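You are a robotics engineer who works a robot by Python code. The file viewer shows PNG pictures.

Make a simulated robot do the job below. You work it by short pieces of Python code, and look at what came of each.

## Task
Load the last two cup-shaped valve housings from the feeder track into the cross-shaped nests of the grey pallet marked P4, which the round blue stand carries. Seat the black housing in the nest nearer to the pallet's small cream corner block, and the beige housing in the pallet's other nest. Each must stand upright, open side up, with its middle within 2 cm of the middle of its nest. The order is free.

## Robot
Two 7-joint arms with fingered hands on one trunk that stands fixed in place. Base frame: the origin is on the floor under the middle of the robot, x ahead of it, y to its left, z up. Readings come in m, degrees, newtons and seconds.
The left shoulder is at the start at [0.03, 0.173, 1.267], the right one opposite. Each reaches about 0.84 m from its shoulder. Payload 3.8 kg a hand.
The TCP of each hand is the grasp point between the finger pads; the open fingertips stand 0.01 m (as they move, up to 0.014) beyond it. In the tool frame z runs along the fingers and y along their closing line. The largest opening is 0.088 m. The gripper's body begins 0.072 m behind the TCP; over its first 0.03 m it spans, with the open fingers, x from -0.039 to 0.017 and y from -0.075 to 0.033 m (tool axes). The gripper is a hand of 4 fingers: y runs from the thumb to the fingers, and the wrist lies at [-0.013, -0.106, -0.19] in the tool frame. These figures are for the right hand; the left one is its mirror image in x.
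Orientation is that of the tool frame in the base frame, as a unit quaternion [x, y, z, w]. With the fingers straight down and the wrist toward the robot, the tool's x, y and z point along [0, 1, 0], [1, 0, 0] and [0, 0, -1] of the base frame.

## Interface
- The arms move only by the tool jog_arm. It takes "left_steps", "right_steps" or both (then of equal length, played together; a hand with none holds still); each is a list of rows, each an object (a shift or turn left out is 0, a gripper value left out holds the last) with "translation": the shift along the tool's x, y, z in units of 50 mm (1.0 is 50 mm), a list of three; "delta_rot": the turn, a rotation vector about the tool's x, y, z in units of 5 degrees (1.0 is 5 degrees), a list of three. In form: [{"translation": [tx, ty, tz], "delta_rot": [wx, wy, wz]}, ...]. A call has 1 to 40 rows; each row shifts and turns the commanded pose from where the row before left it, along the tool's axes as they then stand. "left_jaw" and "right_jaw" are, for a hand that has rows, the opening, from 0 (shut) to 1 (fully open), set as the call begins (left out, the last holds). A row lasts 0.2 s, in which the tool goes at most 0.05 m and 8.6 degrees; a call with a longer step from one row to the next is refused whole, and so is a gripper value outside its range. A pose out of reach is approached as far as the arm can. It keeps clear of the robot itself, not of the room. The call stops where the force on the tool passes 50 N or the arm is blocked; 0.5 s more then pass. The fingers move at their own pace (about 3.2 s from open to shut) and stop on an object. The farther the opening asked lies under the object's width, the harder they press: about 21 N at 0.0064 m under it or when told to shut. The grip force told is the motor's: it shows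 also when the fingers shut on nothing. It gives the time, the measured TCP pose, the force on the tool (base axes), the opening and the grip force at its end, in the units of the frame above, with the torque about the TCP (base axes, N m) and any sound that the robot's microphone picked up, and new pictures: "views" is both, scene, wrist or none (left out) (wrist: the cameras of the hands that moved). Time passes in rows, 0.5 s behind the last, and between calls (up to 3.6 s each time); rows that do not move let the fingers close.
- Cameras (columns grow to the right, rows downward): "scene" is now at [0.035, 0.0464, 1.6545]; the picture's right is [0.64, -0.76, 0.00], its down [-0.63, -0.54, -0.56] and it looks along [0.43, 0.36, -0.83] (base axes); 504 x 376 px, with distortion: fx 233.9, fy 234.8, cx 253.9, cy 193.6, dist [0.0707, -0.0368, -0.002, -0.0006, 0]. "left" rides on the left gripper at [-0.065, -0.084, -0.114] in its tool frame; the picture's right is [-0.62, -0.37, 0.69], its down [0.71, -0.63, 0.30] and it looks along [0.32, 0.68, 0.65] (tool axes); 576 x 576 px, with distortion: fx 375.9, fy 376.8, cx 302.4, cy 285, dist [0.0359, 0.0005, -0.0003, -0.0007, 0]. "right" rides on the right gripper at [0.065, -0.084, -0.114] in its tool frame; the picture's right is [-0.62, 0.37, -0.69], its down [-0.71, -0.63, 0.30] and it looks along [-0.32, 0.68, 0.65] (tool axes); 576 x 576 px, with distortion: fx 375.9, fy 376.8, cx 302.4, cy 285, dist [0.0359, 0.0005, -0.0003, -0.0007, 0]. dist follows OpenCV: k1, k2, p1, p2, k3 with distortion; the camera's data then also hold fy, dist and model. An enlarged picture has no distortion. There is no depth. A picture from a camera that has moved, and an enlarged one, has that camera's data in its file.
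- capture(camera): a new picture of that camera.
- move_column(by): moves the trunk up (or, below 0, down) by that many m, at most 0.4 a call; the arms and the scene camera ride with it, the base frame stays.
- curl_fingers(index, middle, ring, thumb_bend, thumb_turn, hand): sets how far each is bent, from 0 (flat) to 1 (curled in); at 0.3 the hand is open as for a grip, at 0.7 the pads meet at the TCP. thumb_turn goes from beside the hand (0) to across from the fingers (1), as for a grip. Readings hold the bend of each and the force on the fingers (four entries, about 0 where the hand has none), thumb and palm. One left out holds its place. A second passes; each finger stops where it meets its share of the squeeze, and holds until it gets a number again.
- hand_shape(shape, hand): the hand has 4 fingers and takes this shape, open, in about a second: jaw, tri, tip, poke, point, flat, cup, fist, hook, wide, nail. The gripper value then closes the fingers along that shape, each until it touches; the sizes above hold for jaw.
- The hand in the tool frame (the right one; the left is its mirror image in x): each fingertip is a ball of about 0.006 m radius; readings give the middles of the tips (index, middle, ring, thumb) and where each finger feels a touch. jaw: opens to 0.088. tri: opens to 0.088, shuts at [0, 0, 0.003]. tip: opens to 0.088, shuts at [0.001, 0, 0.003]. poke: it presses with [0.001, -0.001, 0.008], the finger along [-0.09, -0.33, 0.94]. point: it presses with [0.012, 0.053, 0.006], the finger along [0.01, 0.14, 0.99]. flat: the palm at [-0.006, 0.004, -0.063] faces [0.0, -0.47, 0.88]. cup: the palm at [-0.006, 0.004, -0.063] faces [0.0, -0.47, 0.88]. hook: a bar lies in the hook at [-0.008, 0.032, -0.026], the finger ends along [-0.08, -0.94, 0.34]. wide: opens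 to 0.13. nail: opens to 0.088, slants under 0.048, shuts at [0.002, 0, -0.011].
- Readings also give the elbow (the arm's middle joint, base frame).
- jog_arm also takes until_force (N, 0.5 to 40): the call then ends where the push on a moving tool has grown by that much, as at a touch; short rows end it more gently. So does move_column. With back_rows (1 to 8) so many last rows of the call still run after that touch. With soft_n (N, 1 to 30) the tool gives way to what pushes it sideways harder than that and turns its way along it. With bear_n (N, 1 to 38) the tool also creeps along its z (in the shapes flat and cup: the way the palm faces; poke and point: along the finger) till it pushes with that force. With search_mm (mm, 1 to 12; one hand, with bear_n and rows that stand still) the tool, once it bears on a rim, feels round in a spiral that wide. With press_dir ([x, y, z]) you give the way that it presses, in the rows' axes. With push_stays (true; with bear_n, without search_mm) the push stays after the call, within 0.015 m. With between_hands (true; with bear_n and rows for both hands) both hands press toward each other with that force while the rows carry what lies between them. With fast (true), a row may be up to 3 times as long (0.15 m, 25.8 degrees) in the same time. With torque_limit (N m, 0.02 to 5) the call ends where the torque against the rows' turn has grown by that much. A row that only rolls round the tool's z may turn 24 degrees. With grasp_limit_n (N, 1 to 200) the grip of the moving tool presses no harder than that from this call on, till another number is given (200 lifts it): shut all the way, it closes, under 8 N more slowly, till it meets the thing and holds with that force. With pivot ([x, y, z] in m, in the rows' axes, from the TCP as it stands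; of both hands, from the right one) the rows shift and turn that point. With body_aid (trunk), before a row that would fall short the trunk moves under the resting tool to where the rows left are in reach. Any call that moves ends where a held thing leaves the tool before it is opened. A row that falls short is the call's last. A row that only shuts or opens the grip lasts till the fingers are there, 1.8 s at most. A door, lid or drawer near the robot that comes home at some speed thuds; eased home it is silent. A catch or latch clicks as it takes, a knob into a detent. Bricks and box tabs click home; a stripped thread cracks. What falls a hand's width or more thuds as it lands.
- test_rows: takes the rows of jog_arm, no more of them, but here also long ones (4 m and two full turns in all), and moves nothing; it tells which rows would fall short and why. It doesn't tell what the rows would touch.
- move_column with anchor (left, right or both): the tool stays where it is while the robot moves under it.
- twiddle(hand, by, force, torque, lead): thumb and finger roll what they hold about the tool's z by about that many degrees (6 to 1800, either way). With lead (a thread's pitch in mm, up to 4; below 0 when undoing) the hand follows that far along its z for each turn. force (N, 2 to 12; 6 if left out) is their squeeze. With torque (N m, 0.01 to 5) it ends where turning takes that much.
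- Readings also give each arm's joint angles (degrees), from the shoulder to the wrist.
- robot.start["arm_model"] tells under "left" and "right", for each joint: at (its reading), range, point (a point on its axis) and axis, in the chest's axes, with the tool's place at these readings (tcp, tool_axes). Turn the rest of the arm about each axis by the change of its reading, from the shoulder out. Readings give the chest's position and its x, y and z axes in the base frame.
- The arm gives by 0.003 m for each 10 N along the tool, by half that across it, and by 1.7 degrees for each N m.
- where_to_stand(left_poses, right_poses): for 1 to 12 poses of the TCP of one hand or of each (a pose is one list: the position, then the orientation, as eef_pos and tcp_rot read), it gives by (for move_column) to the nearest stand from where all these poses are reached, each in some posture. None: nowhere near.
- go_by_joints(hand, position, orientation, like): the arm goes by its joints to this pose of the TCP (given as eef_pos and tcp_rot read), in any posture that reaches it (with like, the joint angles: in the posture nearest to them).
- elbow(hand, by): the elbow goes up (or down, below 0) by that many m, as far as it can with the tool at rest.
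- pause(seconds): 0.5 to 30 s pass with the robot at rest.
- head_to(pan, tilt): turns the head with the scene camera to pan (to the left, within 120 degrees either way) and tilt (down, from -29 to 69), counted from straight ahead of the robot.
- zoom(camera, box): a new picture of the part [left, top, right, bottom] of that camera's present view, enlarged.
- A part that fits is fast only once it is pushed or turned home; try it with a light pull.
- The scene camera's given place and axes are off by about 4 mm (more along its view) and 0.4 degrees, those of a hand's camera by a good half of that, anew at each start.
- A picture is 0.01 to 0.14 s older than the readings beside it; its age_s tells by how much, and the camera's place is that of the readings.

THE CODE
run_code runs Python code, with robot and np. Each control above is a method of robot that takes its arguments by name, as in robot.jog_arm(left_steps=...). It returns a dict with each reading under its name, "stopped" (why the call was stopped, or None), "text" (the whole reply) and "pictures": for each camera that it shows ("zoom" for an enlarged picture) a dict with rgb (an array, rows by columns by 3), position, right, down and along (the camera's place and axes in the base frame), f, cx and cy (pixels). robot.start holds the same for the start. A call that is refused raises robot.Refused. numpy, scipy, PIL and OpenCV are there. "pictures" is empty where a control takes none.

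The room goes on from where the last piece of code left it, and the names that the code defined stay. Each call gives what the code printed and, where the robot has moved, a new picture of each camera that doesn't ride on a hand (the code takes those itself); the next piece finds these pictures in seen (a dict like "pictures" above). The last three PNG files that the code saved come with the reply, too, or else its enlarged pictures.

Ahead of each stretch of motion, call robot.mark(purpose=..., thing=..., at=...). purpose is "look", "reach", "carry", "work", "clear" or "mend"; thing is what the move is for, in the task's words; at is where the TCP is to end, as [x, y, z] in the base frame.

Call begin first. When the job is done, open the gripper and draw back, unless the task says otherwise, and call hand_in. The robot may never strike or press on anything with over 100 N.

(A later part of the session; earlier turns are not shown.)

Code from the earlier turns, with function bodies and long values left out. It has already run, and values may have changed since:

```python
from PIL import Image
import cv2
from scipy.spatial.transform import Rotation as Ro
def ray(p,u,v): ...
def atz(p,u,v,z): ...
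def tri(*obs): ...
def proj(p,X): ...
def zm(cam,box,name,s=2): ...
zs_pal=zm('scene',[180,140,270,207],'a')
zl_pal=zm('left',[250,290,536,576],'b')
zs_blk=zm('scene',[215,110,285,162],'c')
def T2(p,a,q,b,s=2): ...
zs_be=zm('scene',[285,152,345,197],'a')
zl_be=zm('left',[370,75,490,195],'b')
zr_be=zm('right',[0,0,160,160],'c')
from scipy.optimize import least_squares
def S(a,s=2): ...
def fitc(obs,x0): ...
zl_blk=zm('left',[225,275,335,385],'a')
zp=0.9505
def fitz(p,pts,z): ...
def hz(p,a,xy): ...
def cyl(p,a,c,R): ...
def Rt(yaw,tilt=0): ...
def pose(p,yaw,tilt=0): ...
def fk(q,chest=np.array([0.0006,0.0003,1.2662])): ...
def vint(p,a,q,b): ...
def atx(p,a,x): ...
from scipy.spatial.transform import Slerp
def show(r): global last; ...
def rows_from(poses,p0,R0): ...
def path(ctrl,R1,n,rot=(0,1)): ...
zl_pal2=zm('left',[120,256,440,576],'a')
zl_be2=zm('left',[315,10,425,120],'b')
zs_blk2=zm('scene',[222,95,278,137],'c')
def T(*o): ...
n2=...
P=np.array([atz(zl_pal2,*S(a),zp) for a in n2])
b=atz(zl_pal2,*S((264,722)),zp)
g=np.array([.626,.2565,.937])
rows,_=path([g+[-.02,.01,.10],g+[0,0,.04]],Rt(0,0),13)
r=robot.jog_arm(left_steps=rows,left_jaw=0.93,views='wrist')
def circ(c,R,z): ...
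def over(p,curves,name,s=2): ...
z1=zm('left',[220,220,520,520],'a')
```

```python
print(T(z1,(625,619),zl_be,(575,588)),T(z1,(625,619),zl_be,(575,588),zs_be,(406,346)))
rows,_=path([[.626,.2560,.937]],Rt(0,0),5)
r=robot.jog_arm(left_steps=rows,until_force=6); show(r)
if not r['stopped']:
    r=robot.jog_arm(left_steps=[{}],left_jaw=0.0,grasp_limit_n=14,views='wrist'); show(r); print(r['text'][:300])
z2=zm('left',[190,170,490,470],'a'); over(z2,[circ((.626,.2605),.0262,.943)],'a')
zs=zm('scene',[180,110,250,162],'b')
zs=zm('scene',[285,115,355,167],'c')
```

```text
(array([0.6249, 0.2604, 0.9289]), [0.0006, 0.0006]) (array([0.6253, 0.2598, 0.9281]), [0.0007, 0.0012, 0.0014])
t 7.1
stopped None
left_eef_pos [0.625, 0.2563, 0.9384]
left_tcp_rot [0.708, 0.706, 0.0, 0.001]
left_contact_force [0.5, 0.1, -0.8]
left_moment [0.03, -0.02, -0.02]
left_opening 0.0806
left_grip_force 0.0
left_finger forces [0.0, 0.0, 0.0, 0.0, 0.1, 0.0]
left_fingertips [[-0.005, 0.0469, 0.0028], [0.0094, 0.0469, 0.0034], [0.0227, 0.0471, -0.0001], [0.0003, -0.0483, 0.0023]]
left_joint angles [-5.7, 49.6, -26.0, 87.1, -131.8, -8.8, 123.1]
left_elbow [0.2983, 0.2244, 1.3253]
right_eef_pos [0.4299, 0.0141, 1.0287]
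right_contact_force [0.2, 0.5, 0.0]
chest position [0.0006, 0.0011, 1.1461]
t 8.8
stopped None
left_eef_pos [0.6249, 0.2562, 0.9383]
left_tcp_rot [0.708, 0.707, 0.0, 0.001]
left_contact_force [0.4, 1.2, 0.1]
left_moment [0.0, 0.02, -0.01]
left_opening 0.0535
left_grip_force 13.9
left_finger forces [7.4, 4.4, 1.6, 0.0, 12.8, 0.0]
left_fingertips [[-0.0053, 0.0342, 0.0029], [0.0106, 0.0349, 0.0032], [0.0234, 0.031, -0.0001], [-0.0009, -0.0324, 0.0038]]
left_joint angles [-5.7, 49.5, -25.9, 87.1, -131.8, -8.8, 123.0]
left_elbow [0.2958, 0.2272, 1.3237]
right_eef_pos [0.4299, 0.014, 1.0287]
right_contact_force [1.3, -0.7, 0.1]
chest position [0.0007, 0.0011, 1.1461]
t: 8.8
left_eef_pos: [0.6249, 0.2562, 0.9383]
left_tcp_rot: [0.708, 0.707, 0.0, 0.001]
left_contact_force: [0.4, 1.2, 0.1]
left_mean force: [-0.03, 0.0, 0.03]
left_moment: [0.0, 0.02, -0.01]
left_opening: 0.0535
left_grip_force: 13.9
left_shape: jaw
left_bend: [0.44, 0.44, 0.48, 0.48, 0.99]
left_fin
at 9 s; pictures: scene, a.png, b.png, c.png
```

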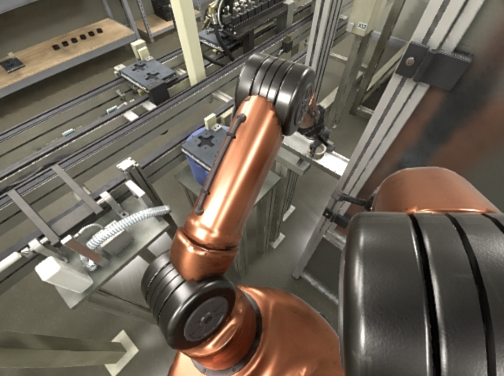

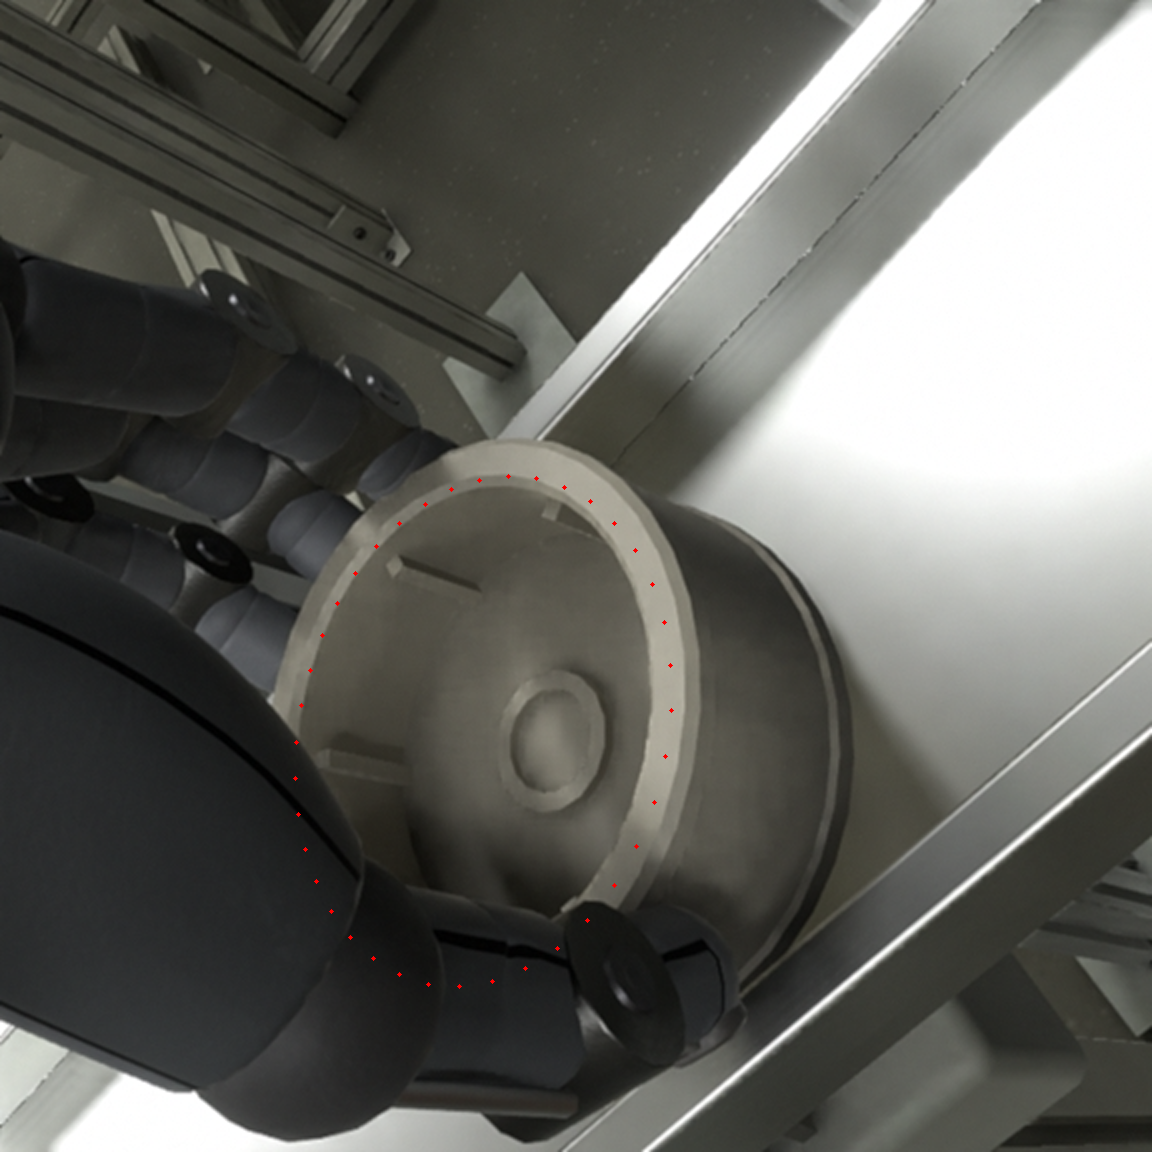

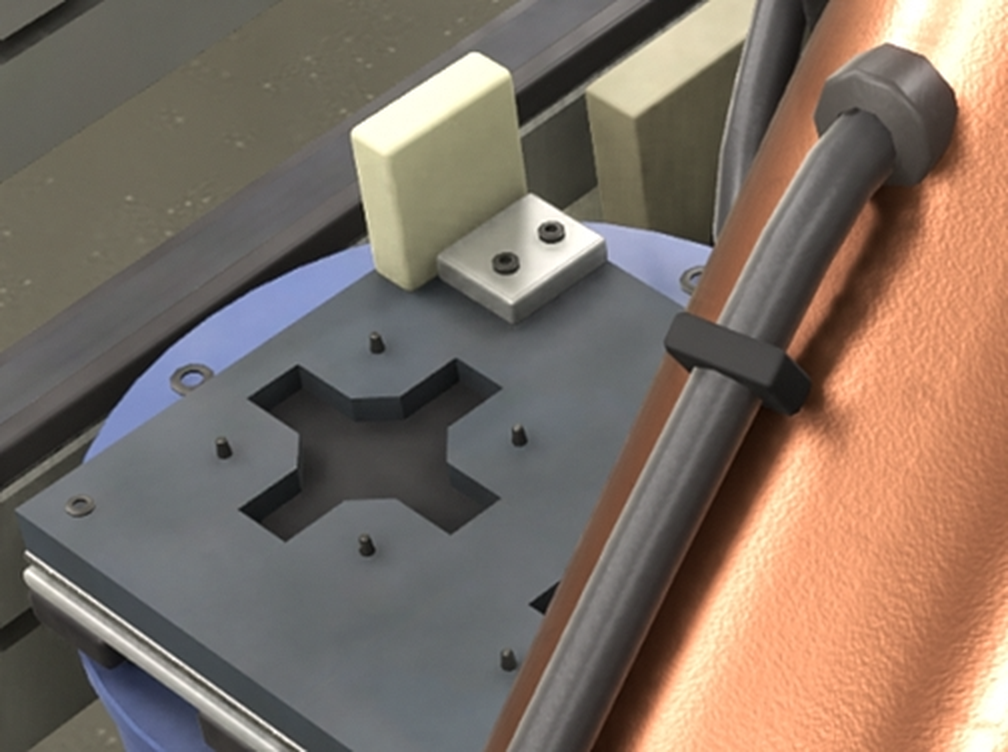

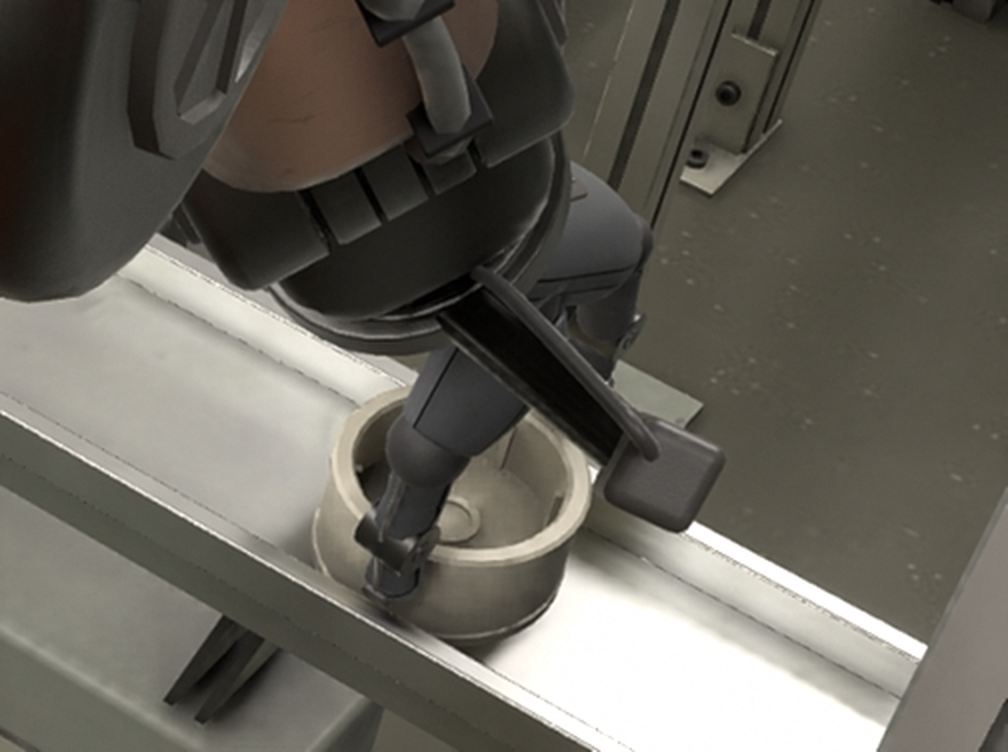

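```python
N1=np.array([.3918,.469]);N2=np.array([.3953,.5712])
tg=np.array([N1[0]-.001,N1[1]-.0045,.997])
robot.mark(purpose='carry',thing='beige valve housing',at=[tg[0],tg[1],.975])
p0=np.array(last['left_eef_pos'])
rows,o=path([p0+[0,0,.11],p0+[-.03,.03,.11],tg+[0.01,-0.01,.05],tg],Rt(0,0),16)
print(np.array([a for a,b in o]))
print(robot.test_rows(left_steps=rows)['text'])
r=robot.jog_arm(left_steps=rows,views='wrist'); show(r)
z3=zm('left',[190,190,520,520],'a')
zs=zm('scene',[185,120,265,180],'b')
pr=robot.capture(camera='right')['pictures']['right']
```

```text
[[0.6249 0.2562 0.942 ]
 [0.6247 0.2564 0.953 ]
 [0.6234 0.2577 0.9707]
 [0.6184 0.2624 0.9936]
 [0.6047 0.2749 1.0159]
 [0.5823 0.2951 1.0298]
 [0.5558 0.3187 1.0364]
 [0.5276 0.3436 1.0387]
 [0.4994 0.3685 1.038 ]
 [0.4723 0.3924 1.0351]
 [0.4475 0.4142 1.0305]
 [0.4261 0.4331 1.0244]
 [0.409  0.4482 1.017 ]
 [0.3973 0.4585 1.0084]
 [0.3918 0.4635 1.0004]
 [0.3908 0.4645 0.997 ]]
every row is in reach
left fingertips at the last pose, as now bent (base frame): [[0.424, 0.459, 0.996], [0.425, 0.474, 0.996], [0.421, 0.487, 0.999], [0.358, 0.463, 0.996]]
t 12.5
stopped None
left_eef_pos [0.391, 0.4651, 0.9991]
left_tcp_rot [0.705, 0.709, -0.001, -0.004]
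left_contact_force [0.1, 0.3, -0.7]
left_moment [0.01, 0.02, 0.01]
left_opening 0.0521
left_grip_force 13.4
left_finger forces [7.3, 4.5, 2.3, 0.0, 13.4, 0.1]
left_fingertips [[-0.0053, 0.0342, 0.0029], [0.0106, 0.0349, 0.0032], [0.0234, 0.031, -0.0001], [-0.0001, -0.0316, 0.0028]]
left_joint angles [25.2, 16.1, -24.7, 114.0, -117.0, -23.2, 73.5]
left_elbow [0.1323, 0.3361, 1.4054]
right_eef_pos [0.4298, 0.0141, 1.0287]
right_contact_force [0.0, -1.0, 0.3]
chest position [0.0005, 0.0012, 1.1458]
at 12 s; pictures: scene, a.png, b.png
```

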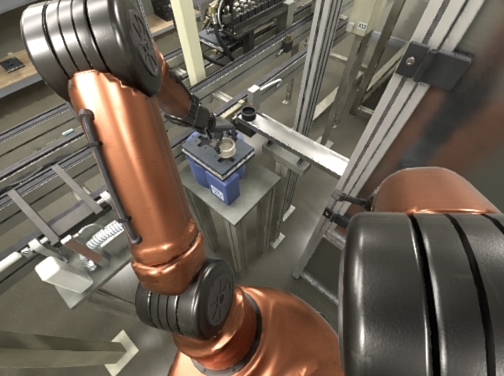

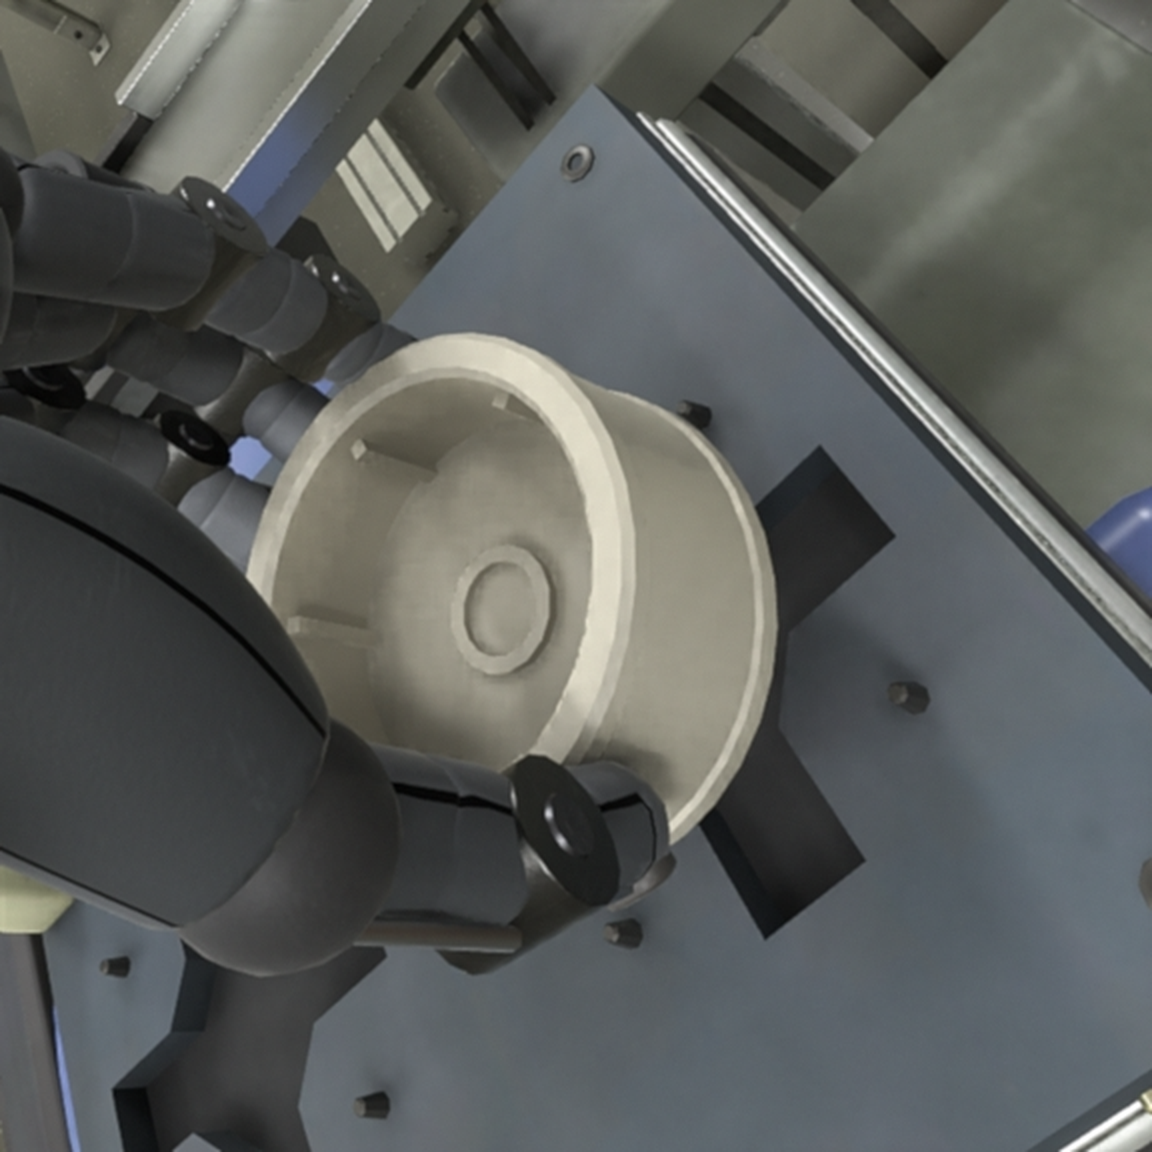

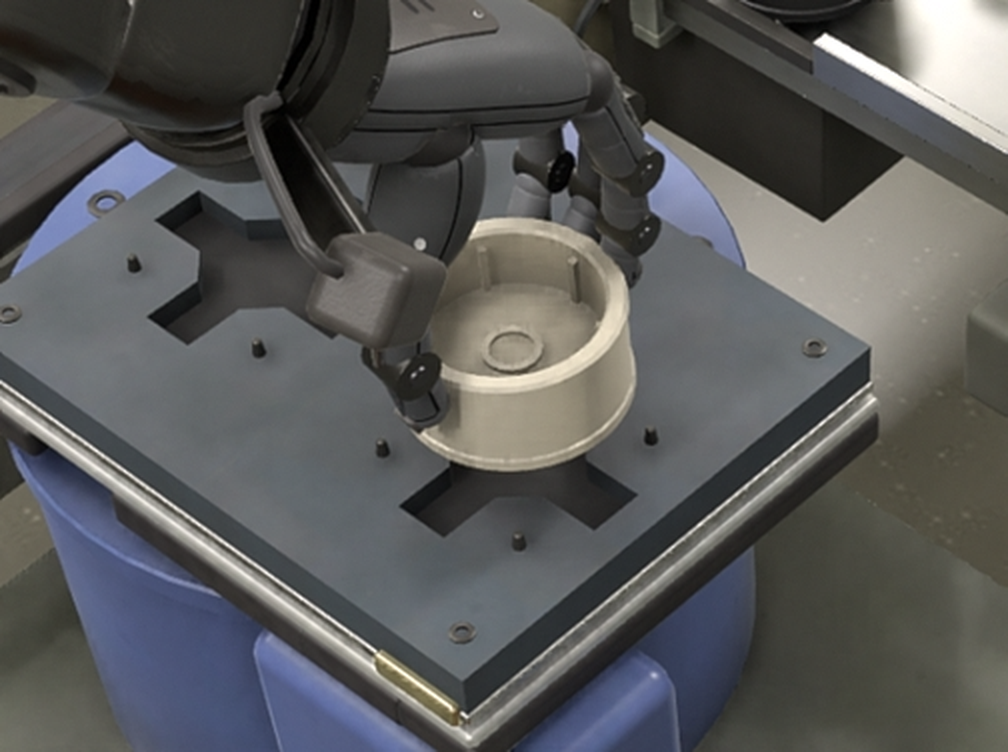

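```python
def cres(p,pts,c,n,h,R):
    out=[]
    for a in pts:
        o,r=ray(p,*S(a));cc=c+n*h;X=o+r*((cc-o)@n)/(r@n);out.append(np.linalg.norm(X-cc)-R)
    return out
def pres(p,a,X):
    o,r=ray(p,*S(a));return list(np.cross(X-o,r))
# model from upright view z1
in1=[(385,620),(405,520),(470,430),(570,388),(660,412),(720,490),(745,600),(725,705),(660,795),(600,825)]
out1=[(364,620),(385,505),(460,400),(580,353),(690,385),(765,480),(790,600),(765,730),(700,825)]
fl1=[(790,425),(850,485),(890,570),(902,650),(885,745),(840,815),(770,866)]
zu=np.array([0,0,1.])
def r1(x):
    c=np.array([x[0],x[1],.9435])
    return cres(z1,in1,c,zu,0,x[2])+cres(z1,out1,c,zu,-.001,x[3])+cres(z1,fl1,c,zu,x[4],x[5])+pres(z1,(625,619),c+zu*x[6])
s=least_squares(r1,[.625,.26,.026,.031,-.029,.031,-.015]);M=s.x;print(M,np.abs(s.fun).max())
def fitpose(p,inn,out,fl,boss,c0):
    def rr(x):
        c=x[:3];n=np.array([x[3],x[4],1]);n/=np.linalg.norm(n)
        return cres(p,inn,c,n,0,M[2])+cres(p,out,c,n,-.001,M[3])+cres(p,fl,c,n,M[4],M[5])+[3*v for v in pres(p,boss,c+n*M[6])]
    s=least_squares(rr,[*c0,0,0],x_scale=[1,1,1,30,30]);x=s.x
    print('rim',x[:3],'tilt deg',np.degrees(x[3:]),'foot',x[:3]+np.array([x[3],x[4],1])*M[4],'res',np.abs(s.fun).max());return x
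x3=fitpose(z3,[(262,590),(285,500),(350,410),(450,367),(520,385),(575,460),(594,560),(580,660),(545,730)],[(250,565),(285,460),(360,375),(470,333),(560,365),(618,460),(636,570),(620,675),(585,745)],[(700,430),(750,500),(776,590),(770,690),(735,775),(685,833)],(501,609),[.392,.469,1.004])
for z in (.949,.9505):
    P=np.array([atz(z3,*S(a),z) for a in [(821,444),(896,537),(866,860),(765,940)]]);print(P,'centre',P[:2,0].mean(),P[2:,1].mean())
    P=np.array([atz(zs,*S(a),z) for a in [(638,495),(594,529),(444,537),(400,506)]]);print('scene centre',P[:2,0].mean(),P[2:,1].mean())
print(T(z3,(501,609),zs,(513,348)))
for a,b in zip([(821,444),(896,537),(866,860),(765,940)],[(638,495),(594,529),(444,537),(400,506)]): print(T(z3,a,zs,b))
```

```text
[ 0.6254  0.2608  0.0257  0.0305 -0.0269  0.0308 -0.0167] 0.000363795470529317
rim [0.3924 0.4692 1.0042] tilt deg [0.2425 0.0037] foot [0.3923 0.4692 0.9773] res 0.0005715659388426803
[[0.4009 0.4346 0.949 ]
 [0.3841 0.435  0.949 ]
 [0.3564 0.4629 0.949 ]
 [0.3563 0.4801 0.949 ]] centre 0.3924530073841881 0.47149575002962085
scene centre 0.392280472721468 0.47073717964510786
[[0.4    0.4343 0.9505]
 [0.3834 0.4347 0.9505]
 [0.356  0.4623 0.9505]
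 [0.3559 0.4793 0.9505]] centre 0.3916859342203289 0.4708370054040407
scene centre 0.39136515127128485 0.4696503209440529
(array([0.4006, 0.476 , 0.9754]), [0.0, 0.0])
(array([0.4017, 0.435 , 0.9471]), [0.0002, 0.0002])
(array([0.3846, 0.4352, 0.948 ]), [0.0001, 0.0001])
(array([0.3566, 0.4627, 0.9491]), [0.0003, 0.0003])
(array([0.3568, 0.4795, 0.949 ]), [0.0007, 0.0007])
at 12 s; pictures: none, as the robot has not moved
```

```python
def down(dxy,steps,R1=None):
    p0=np.array(last['left_eef_pos']);R0=Ro.from_quat(last['left_tcp_rot']);R1=R0 if R1 is None else R1
    sl=Slerp([0,1],Ro.concatenate([R0,R1]))
    z=np.cumsum(steps);return rows_from([(p0+np.array([dxy[0]*min(1,(i+1)/3),dxy[1]*min(1,(i+1)/3),-z[i]]),sl(min(1,(i+1)/3))) for i in range(len(z))],p0,R0)
robot.mark(purpose='carry',thing='beige valve housing',at=[.3908,.4665,.972])
r=robot.jog_arm(left_steps=down((-.0002,.0014),[.004,.0048,.0048,.004,.0025]+[.0013]*12),until_force=3.5,views='wrist');show(r)
z4=zm('left',[190,190,520,520],'a')
zs=zm('scene',[185,120,265,180],'b')
```

```text
t 14.7
stopped stopped in row 9 (left hand): the force on the tool changed by as much as was asked; the commanded pose now lies on the row's line, as far along as the tool got
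left_eef_pos [0.3909, 0.4639, 0.9786]
left_tcp_rot [0.704, 0.71, 0.0, -0.005]
left_contact_force [-1.1, 1.1, 1.6]
left_moment [0.03, 0.05, 0.01]
left_opening 0.0519
left_grip_force 14.2
left_finger forces [7.4, 4.8, 1.9, 0.0, 13.4, 0.1]
left_fingertips [[-0.0053, 0.0342, 0.0029], [0.0086, 0.0352, 0.0039], [0.0234, 0.031, -0.0001], [0.0005, -0.0319, 0.0022]]
left_joint angles [28.4, 18.7, -22.2, 114.3, -110.1, -22.4, 65.9]
left_elbow [0.1401, 0.3425, 1.3941]
right_eef_pos [0.4297, 0.014, 1.0287]
right_contact_force [0.3, 0.3, -0.1]
chest position [0.0004, 0.0011, 1.1458]
at 15 s; pictures: scene, a.png, b.png
```

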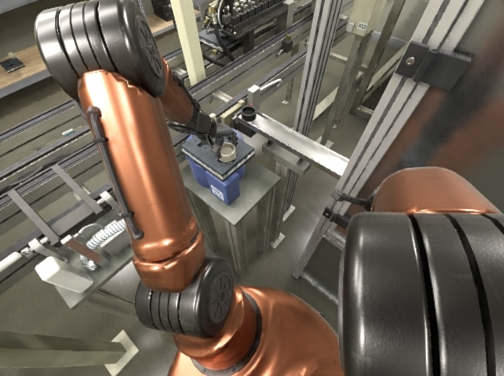

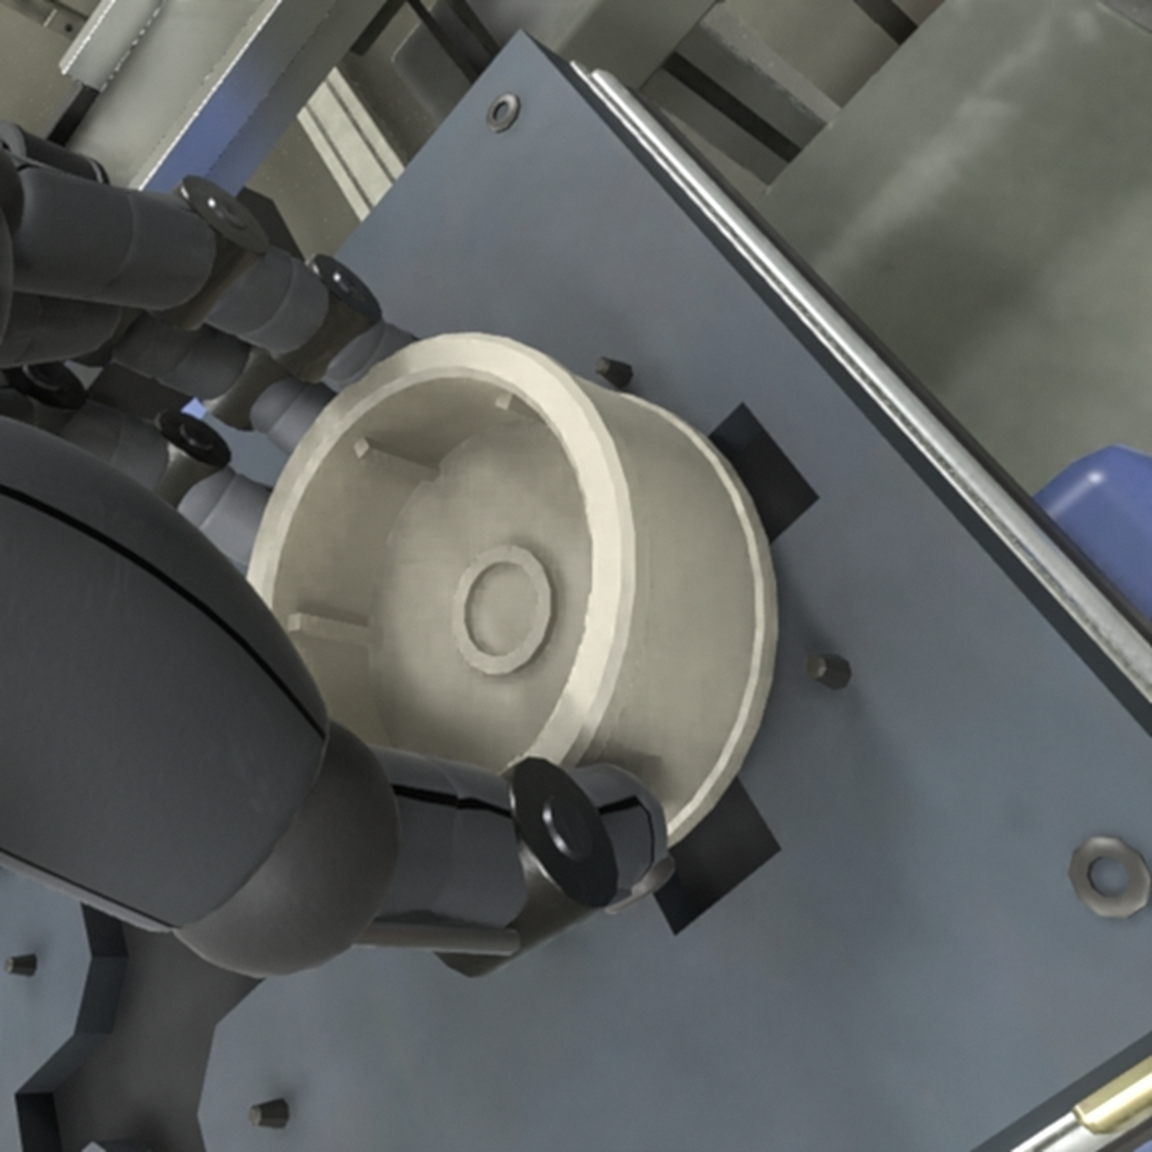

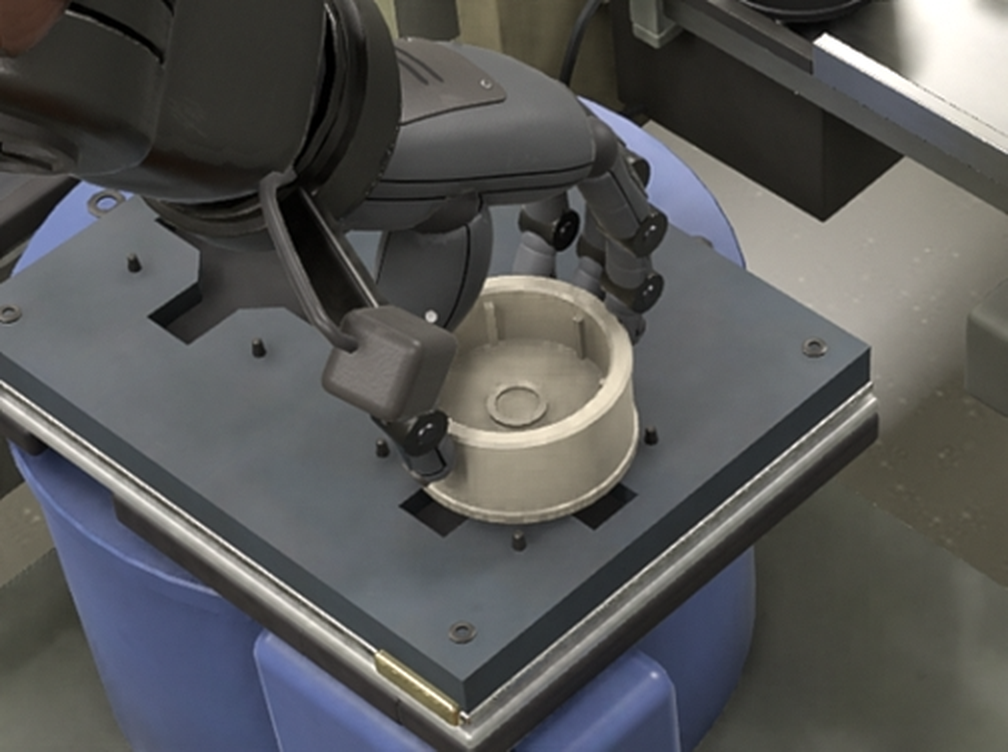

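```python
x4=fitpose(z4,[(262,590),(285,500),(350,410),(450,367),(520,385),(575,460),(594,560),(580,660),(545,730)],[(250,565),(285,460),(360,375),(470,333),(560,365),(618,460),(636,570),(620,675),(585,745)],[(700,430),(750,500),(776,590),(770,690),(735,775),(685,833)],(502,609),[.392,.469,.984])
for z in (.948,.949,.9505):
    P=np.array([atz(z4,*S(a),z) for a in [(744,402),(820,497),(781,849),(675,936)]]);print(z,'centre',P[:2,0].mean(),P[2:,1].mean(),'from ends',P[2:,0].mean()+.0357,P[:2,1].mean()+.0357)
for a,b,c in zip([(744,402),(820,497),(781,849),(675,936)],[(821,444),(896,537),(866,860),(765,940)],[(724,394),(770,459),(753,660),(692,708)]): print(T(z4,a,z3,b,zl_pal,c))
def fitfree(p,pts,R,c0):
    s=least_squares(lambda x:cres(p,pts,np.array([x[0],x[1],c0[2]]),zu,0,R),c0[:2]);return s.x
print('scene foot',fitfree(zs,[(440,503),(480,520),(520,524),(570,514),(615,485),(637,445)],M[5],[.392,.469,.9565]))
print(r['text'])
```

```text
rim [0.3918 0.4687 0.9849] tilt deg [0.4564 0.0225] foot [0.3915 0.4687 0.958 ] res 0.0005947900588053161
0.948 centre 0.3930620239687489 0.47194449322130083 from ends 0.3922894416877052 0.47019318532441706
0.949 centre 0.39248039284249636 0.4714438401928191 from ends 0.3919598671079699 0.46995135266840865
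0.9505 centre 0.39160794615311745 0.4706928606500965 from ends 0.3914655052383668 0.469588603684396
(array([0.4011, 0.4344, 0.9483]), [0.0001, 0.0004, 0.0005])
(array([0.3851, 0.435 , 0.9467]), [0.0003, 0.0004, 0.0003])
(array([0.3567, 0.463 , 0.9479]), [0.0003, 0.0003, 0.0006])
(array([0.3545, 0.4766, 0.9552]), [0.0003, 0.0004, 0.0005])
scene foot [0.3912 0.4663]
t: 14.7
left_eef_pos: [0.3909, 0.4639, 0.9786]
left_tcp_rot: [0.704, 0.71, 0.0, -0.005]
left_contact_force: [-1.1, 1.1, 1.6]
left_moment: [0.03, 0.05, 0.01]
left_opening: 0.0519
left_grip_force: 14.2
left_shape: jaw
left_bend: [0.45, 0.44, 0.48, 0.49, 1.0]
left_finger forces: [7.4, 4.8, 1.9, 0.0, 13.4, 0.1]
left_fingertips: [[-0.0053, 0.0342, 0.0029], [0.0086, 0.0352, 0.0039], [0.0234, 0.031, -0.0001], [0.0005, -0.0319, 0.0022]]
left_touch: [[-0.0038, 0.03, 0.003], [0.006, 0.0309, 0.0025], [0.0216, 0.0274, -0.0004], [0.0023, -0.027, 0.0021]]
left_joint angles: [28.4, 18.7, -22.2, 114.3, -110.1, -22.4, 65.9]
left_elbow: [0.1401, 0.3425, 1.3941]
right_eef_pos: [0.4297, 0.014, 1.0287]
right_tcp_rot: [0.707, 0.707, 0.0, 0.0]
right_contact_force: [0.3, 0.3, -0.1]
right_moment: [-0.01, 0.0, 0.01]
right_opening: 0.088
right_grip_force: 0.0
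right_shape: jaw
right_bend: [0.3, 0.3, 0.3, 0.3, 0.97]
right_finger forces: [0.0, 0.0, 0.1, 0.1, 0.1, 0.0]
right_fingertips: [[0.0053, 0.049, 0.0021], [-0.0092, 0.0505, 0.0033], [-0.023, 0.0505, -0.0006], [-0.0001, -0.0501, 0.0009]]
right_joint angles: [-80.5, 47.9, -59.6, 125.3, 41.7, 5.0, -8.1]
right_elbow: [0.1001, -0.0135, 1.4183]
left joints allow a turn about the tool's z of: [300.0, -10.0]
trunk travel left (down, up): [-0.153, 0.437]
chest position: [0.0004, 0.0011, 1.1458]
chest axes: [[1.0, 0.0, -0.0001], [0.0, 1.0, -0.0001], [0.0001, 0.0001, 1.0]]
head pan, tilt: [40.2, 56.1]
stopped in row 9 (left hand): the force on the tool changed by as much as was asked; the commanded pose now lies on the row's line, as far along as the tool got
at 15 s; pictures: none, as the robot has not moved
```

```python
robot.mark(purpose='work',thing='beige valve housing',at=[.3914,.467,.971])
rows=down((.0005,.003),[0,0,0])+[{}]*6
r=robot.jog_arm(left_steps=rows,bear_n=3,views='wrist');show(r);print(r['text'][-400:],r.get('left_mean force'))
z5=zm('left',[190,190,520,520],'a')
zs=zm('scene',[185,120,265,180],'b')
```

```text
t 16.7
stopped None
left_eef_pos [0.3922, 0.4675, 0.9774]
left_tcp_rot [0.706, 0.709, 0.0, -0.003]
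left_contact_force [-0.3, -3.4, 1.7]
left_moment [-0.07, 0.05, -0.06]
left_opening 0.0523
left_grip_force 14.3
left_finger forces [7.2, 4.0, 2.2, 0.1, 13.7, 0.1]
left_fingertips [[-0.0046, 0.0329, 0.0034], [0.0089, 0.0339, 0.0034], [0.0233, 0.029, -0.0008], [0.0005, -0.0319, 0.0022]]
left_joint angles [28.4, 19.0, -22.6, 113.7, -110.7, -23.1, 66.4]
left_elbow [0.1441, 0.3447, 1.3969]
right_eef_pos [0.4296, 0.0137, 1.0288]
right_contact_force [1.2, 0.1, -0.3]
chest position [0.0003, 0.0007, 1.1458]
 0.0505, -0.0006], [-0.0001, -0.0501, 0.0009]]
right_joint angles: [-80.5, 47.9, -59.6, 125.3, 41.7, 5.0, -8.1]
right_elbow: [0.1001, -0.0135, 1.4183]
left joints allow a turn about the tool's z of: [300.0, -10.0]
trunk travel left (down, up): [-0.153, 0.437]
chest position: [0.0003, 0.0007, 1.1458]
chest axes: [[1.0, 0.0, 0.0], [0.0, 1.0, 0.0003], [0.0, -0.0003, 1.0]]
head pan, tilt: [40.2, 56.1] [-0.96, -2.58, 2.63]
at 17 s; pictures: scene, a.png, b.png
```

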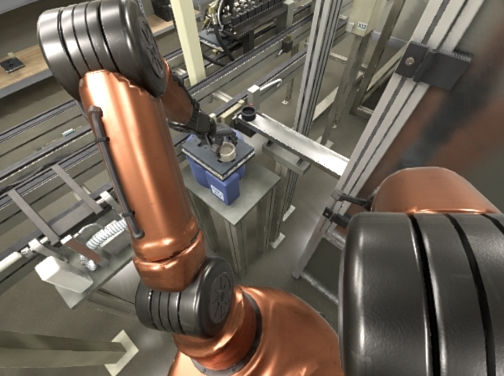

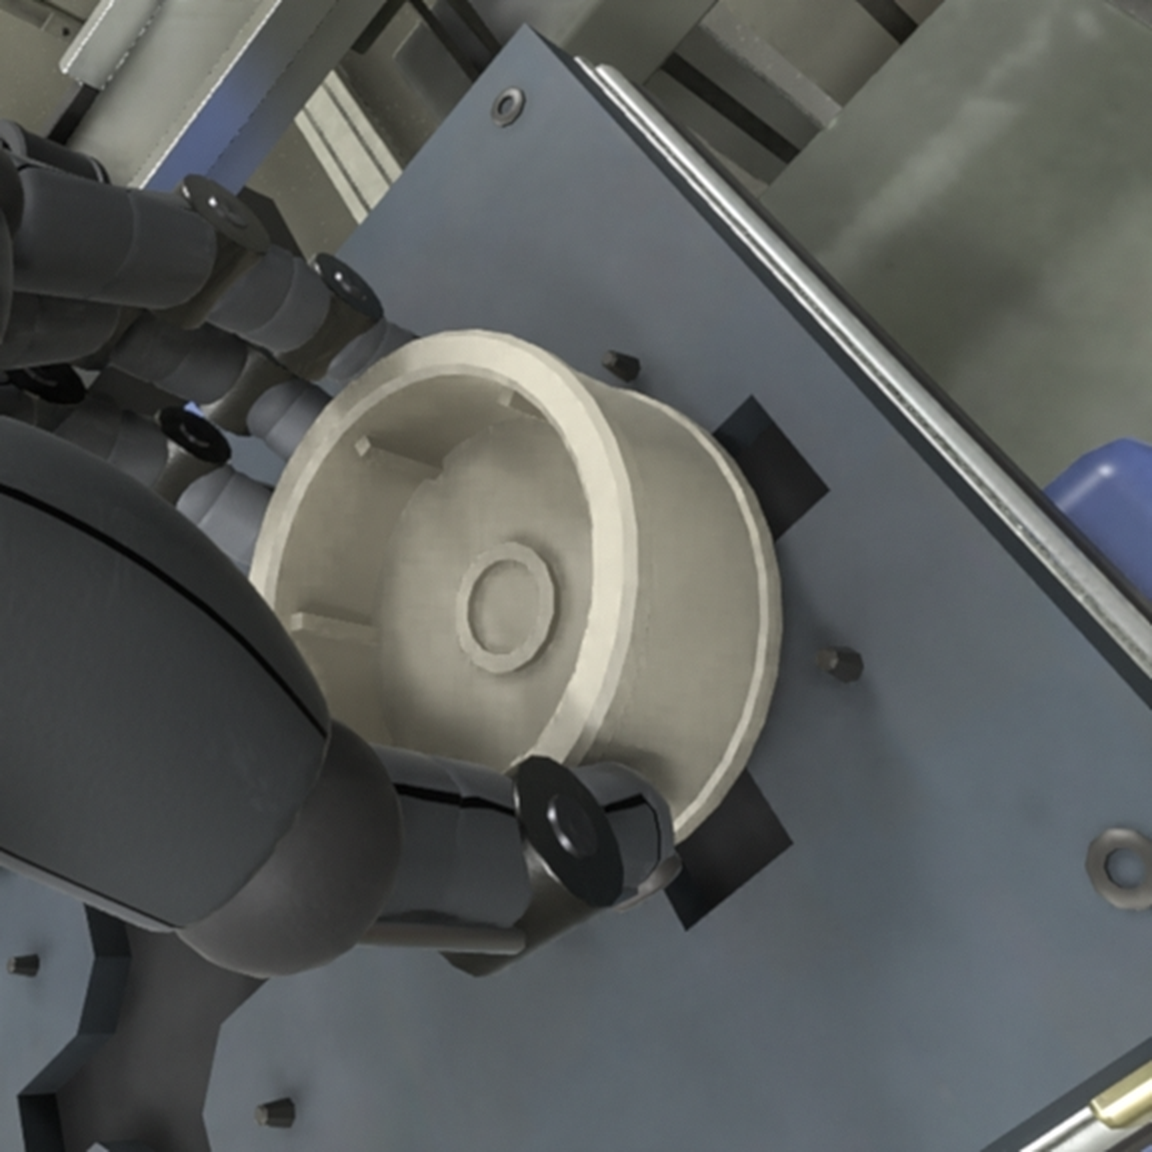

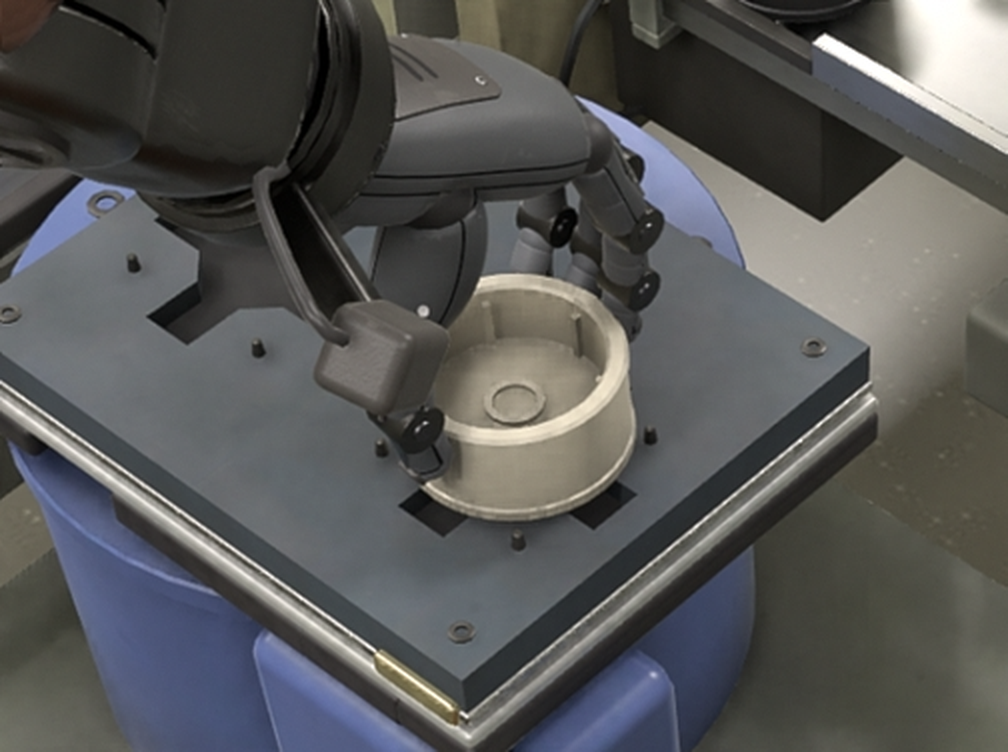

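```python
ims=[]
for i in range(6):
    p=robot.zoom(camera='scene',box=[234,104,264,127])['pictures']['zoom'];ims.append(p['rgb'].astype(float))
zb=p;im=np.mean(ims,0);im=np.clip((im-15)/85,0,1)**.8*255
Image.fromarray(im.astype(np.uint8)).resize((1008,752),Image.LANCZOS).save('a.png')
im=np.clip((zl_blk['rgb'].astype(float)-15)/85,0,1)**.8*255
Image.fromarray(im.astype(np.uint8)[120:420,100:400]).resize((1000,1000),Image.LANCZOS).save('b.png')
im=np.clip((zr_be['rgb'].astype(float)-25)/110,0,1)**.8*255
Image.fromarray(im.astype(np.uint8)[220:450,30:330]).resize((1200,920),Image.LANCZOS).save('c.png')
```

```text
at 17 s; pictures: a.png, b.png, c.png
```

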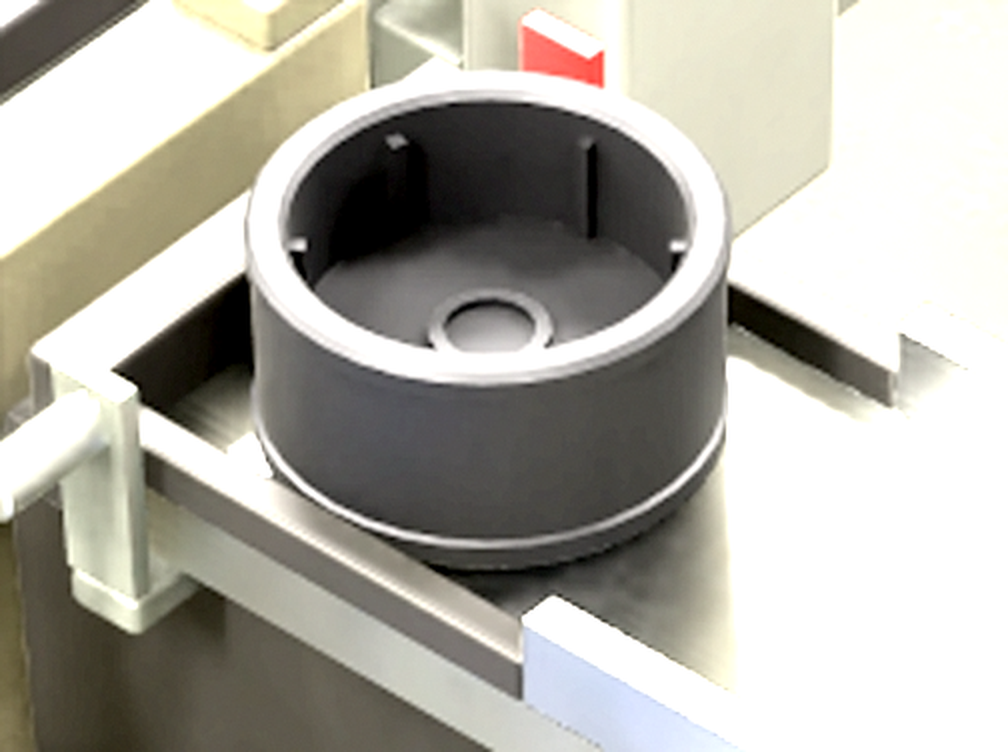

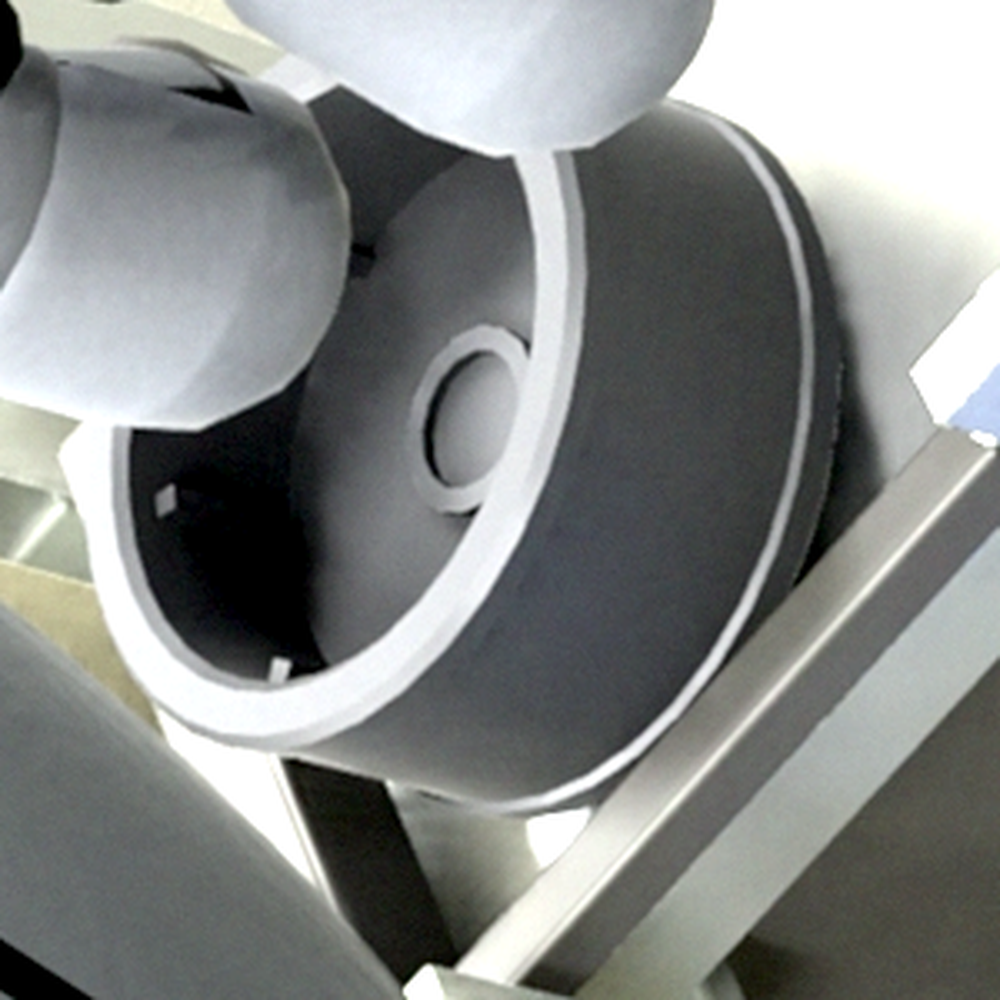

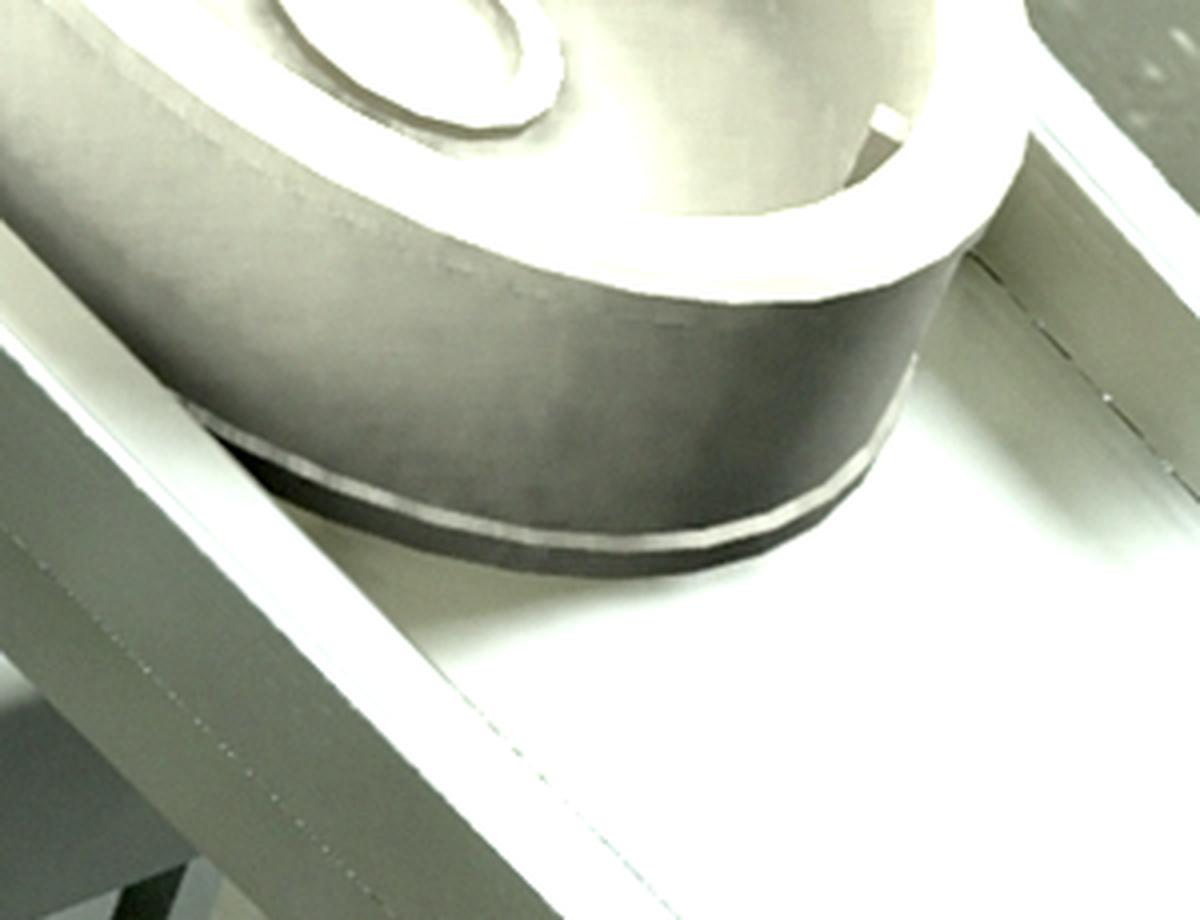

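```python
p=zm('scene',[0,15,110,97],'a')
p=zm('scene',[105,35,195,102],'b')
ims=[]
for i in range(5):
    z6=robot.zoom(camera='left',box=[340,280,510,450])['pictures']['zoom'];ims.append(z6['rgb'].astype(float))
im=np.mean(ims,0);im=np.clip((im-10)/190,0,1)**.7*255
Image.fromarray(im.astype(np.uint8)).resize((1152,1152),Image.LANCZOS).save('c.png')
```

```text
at 17 s; pictures: a.png, b.png, c.png
```

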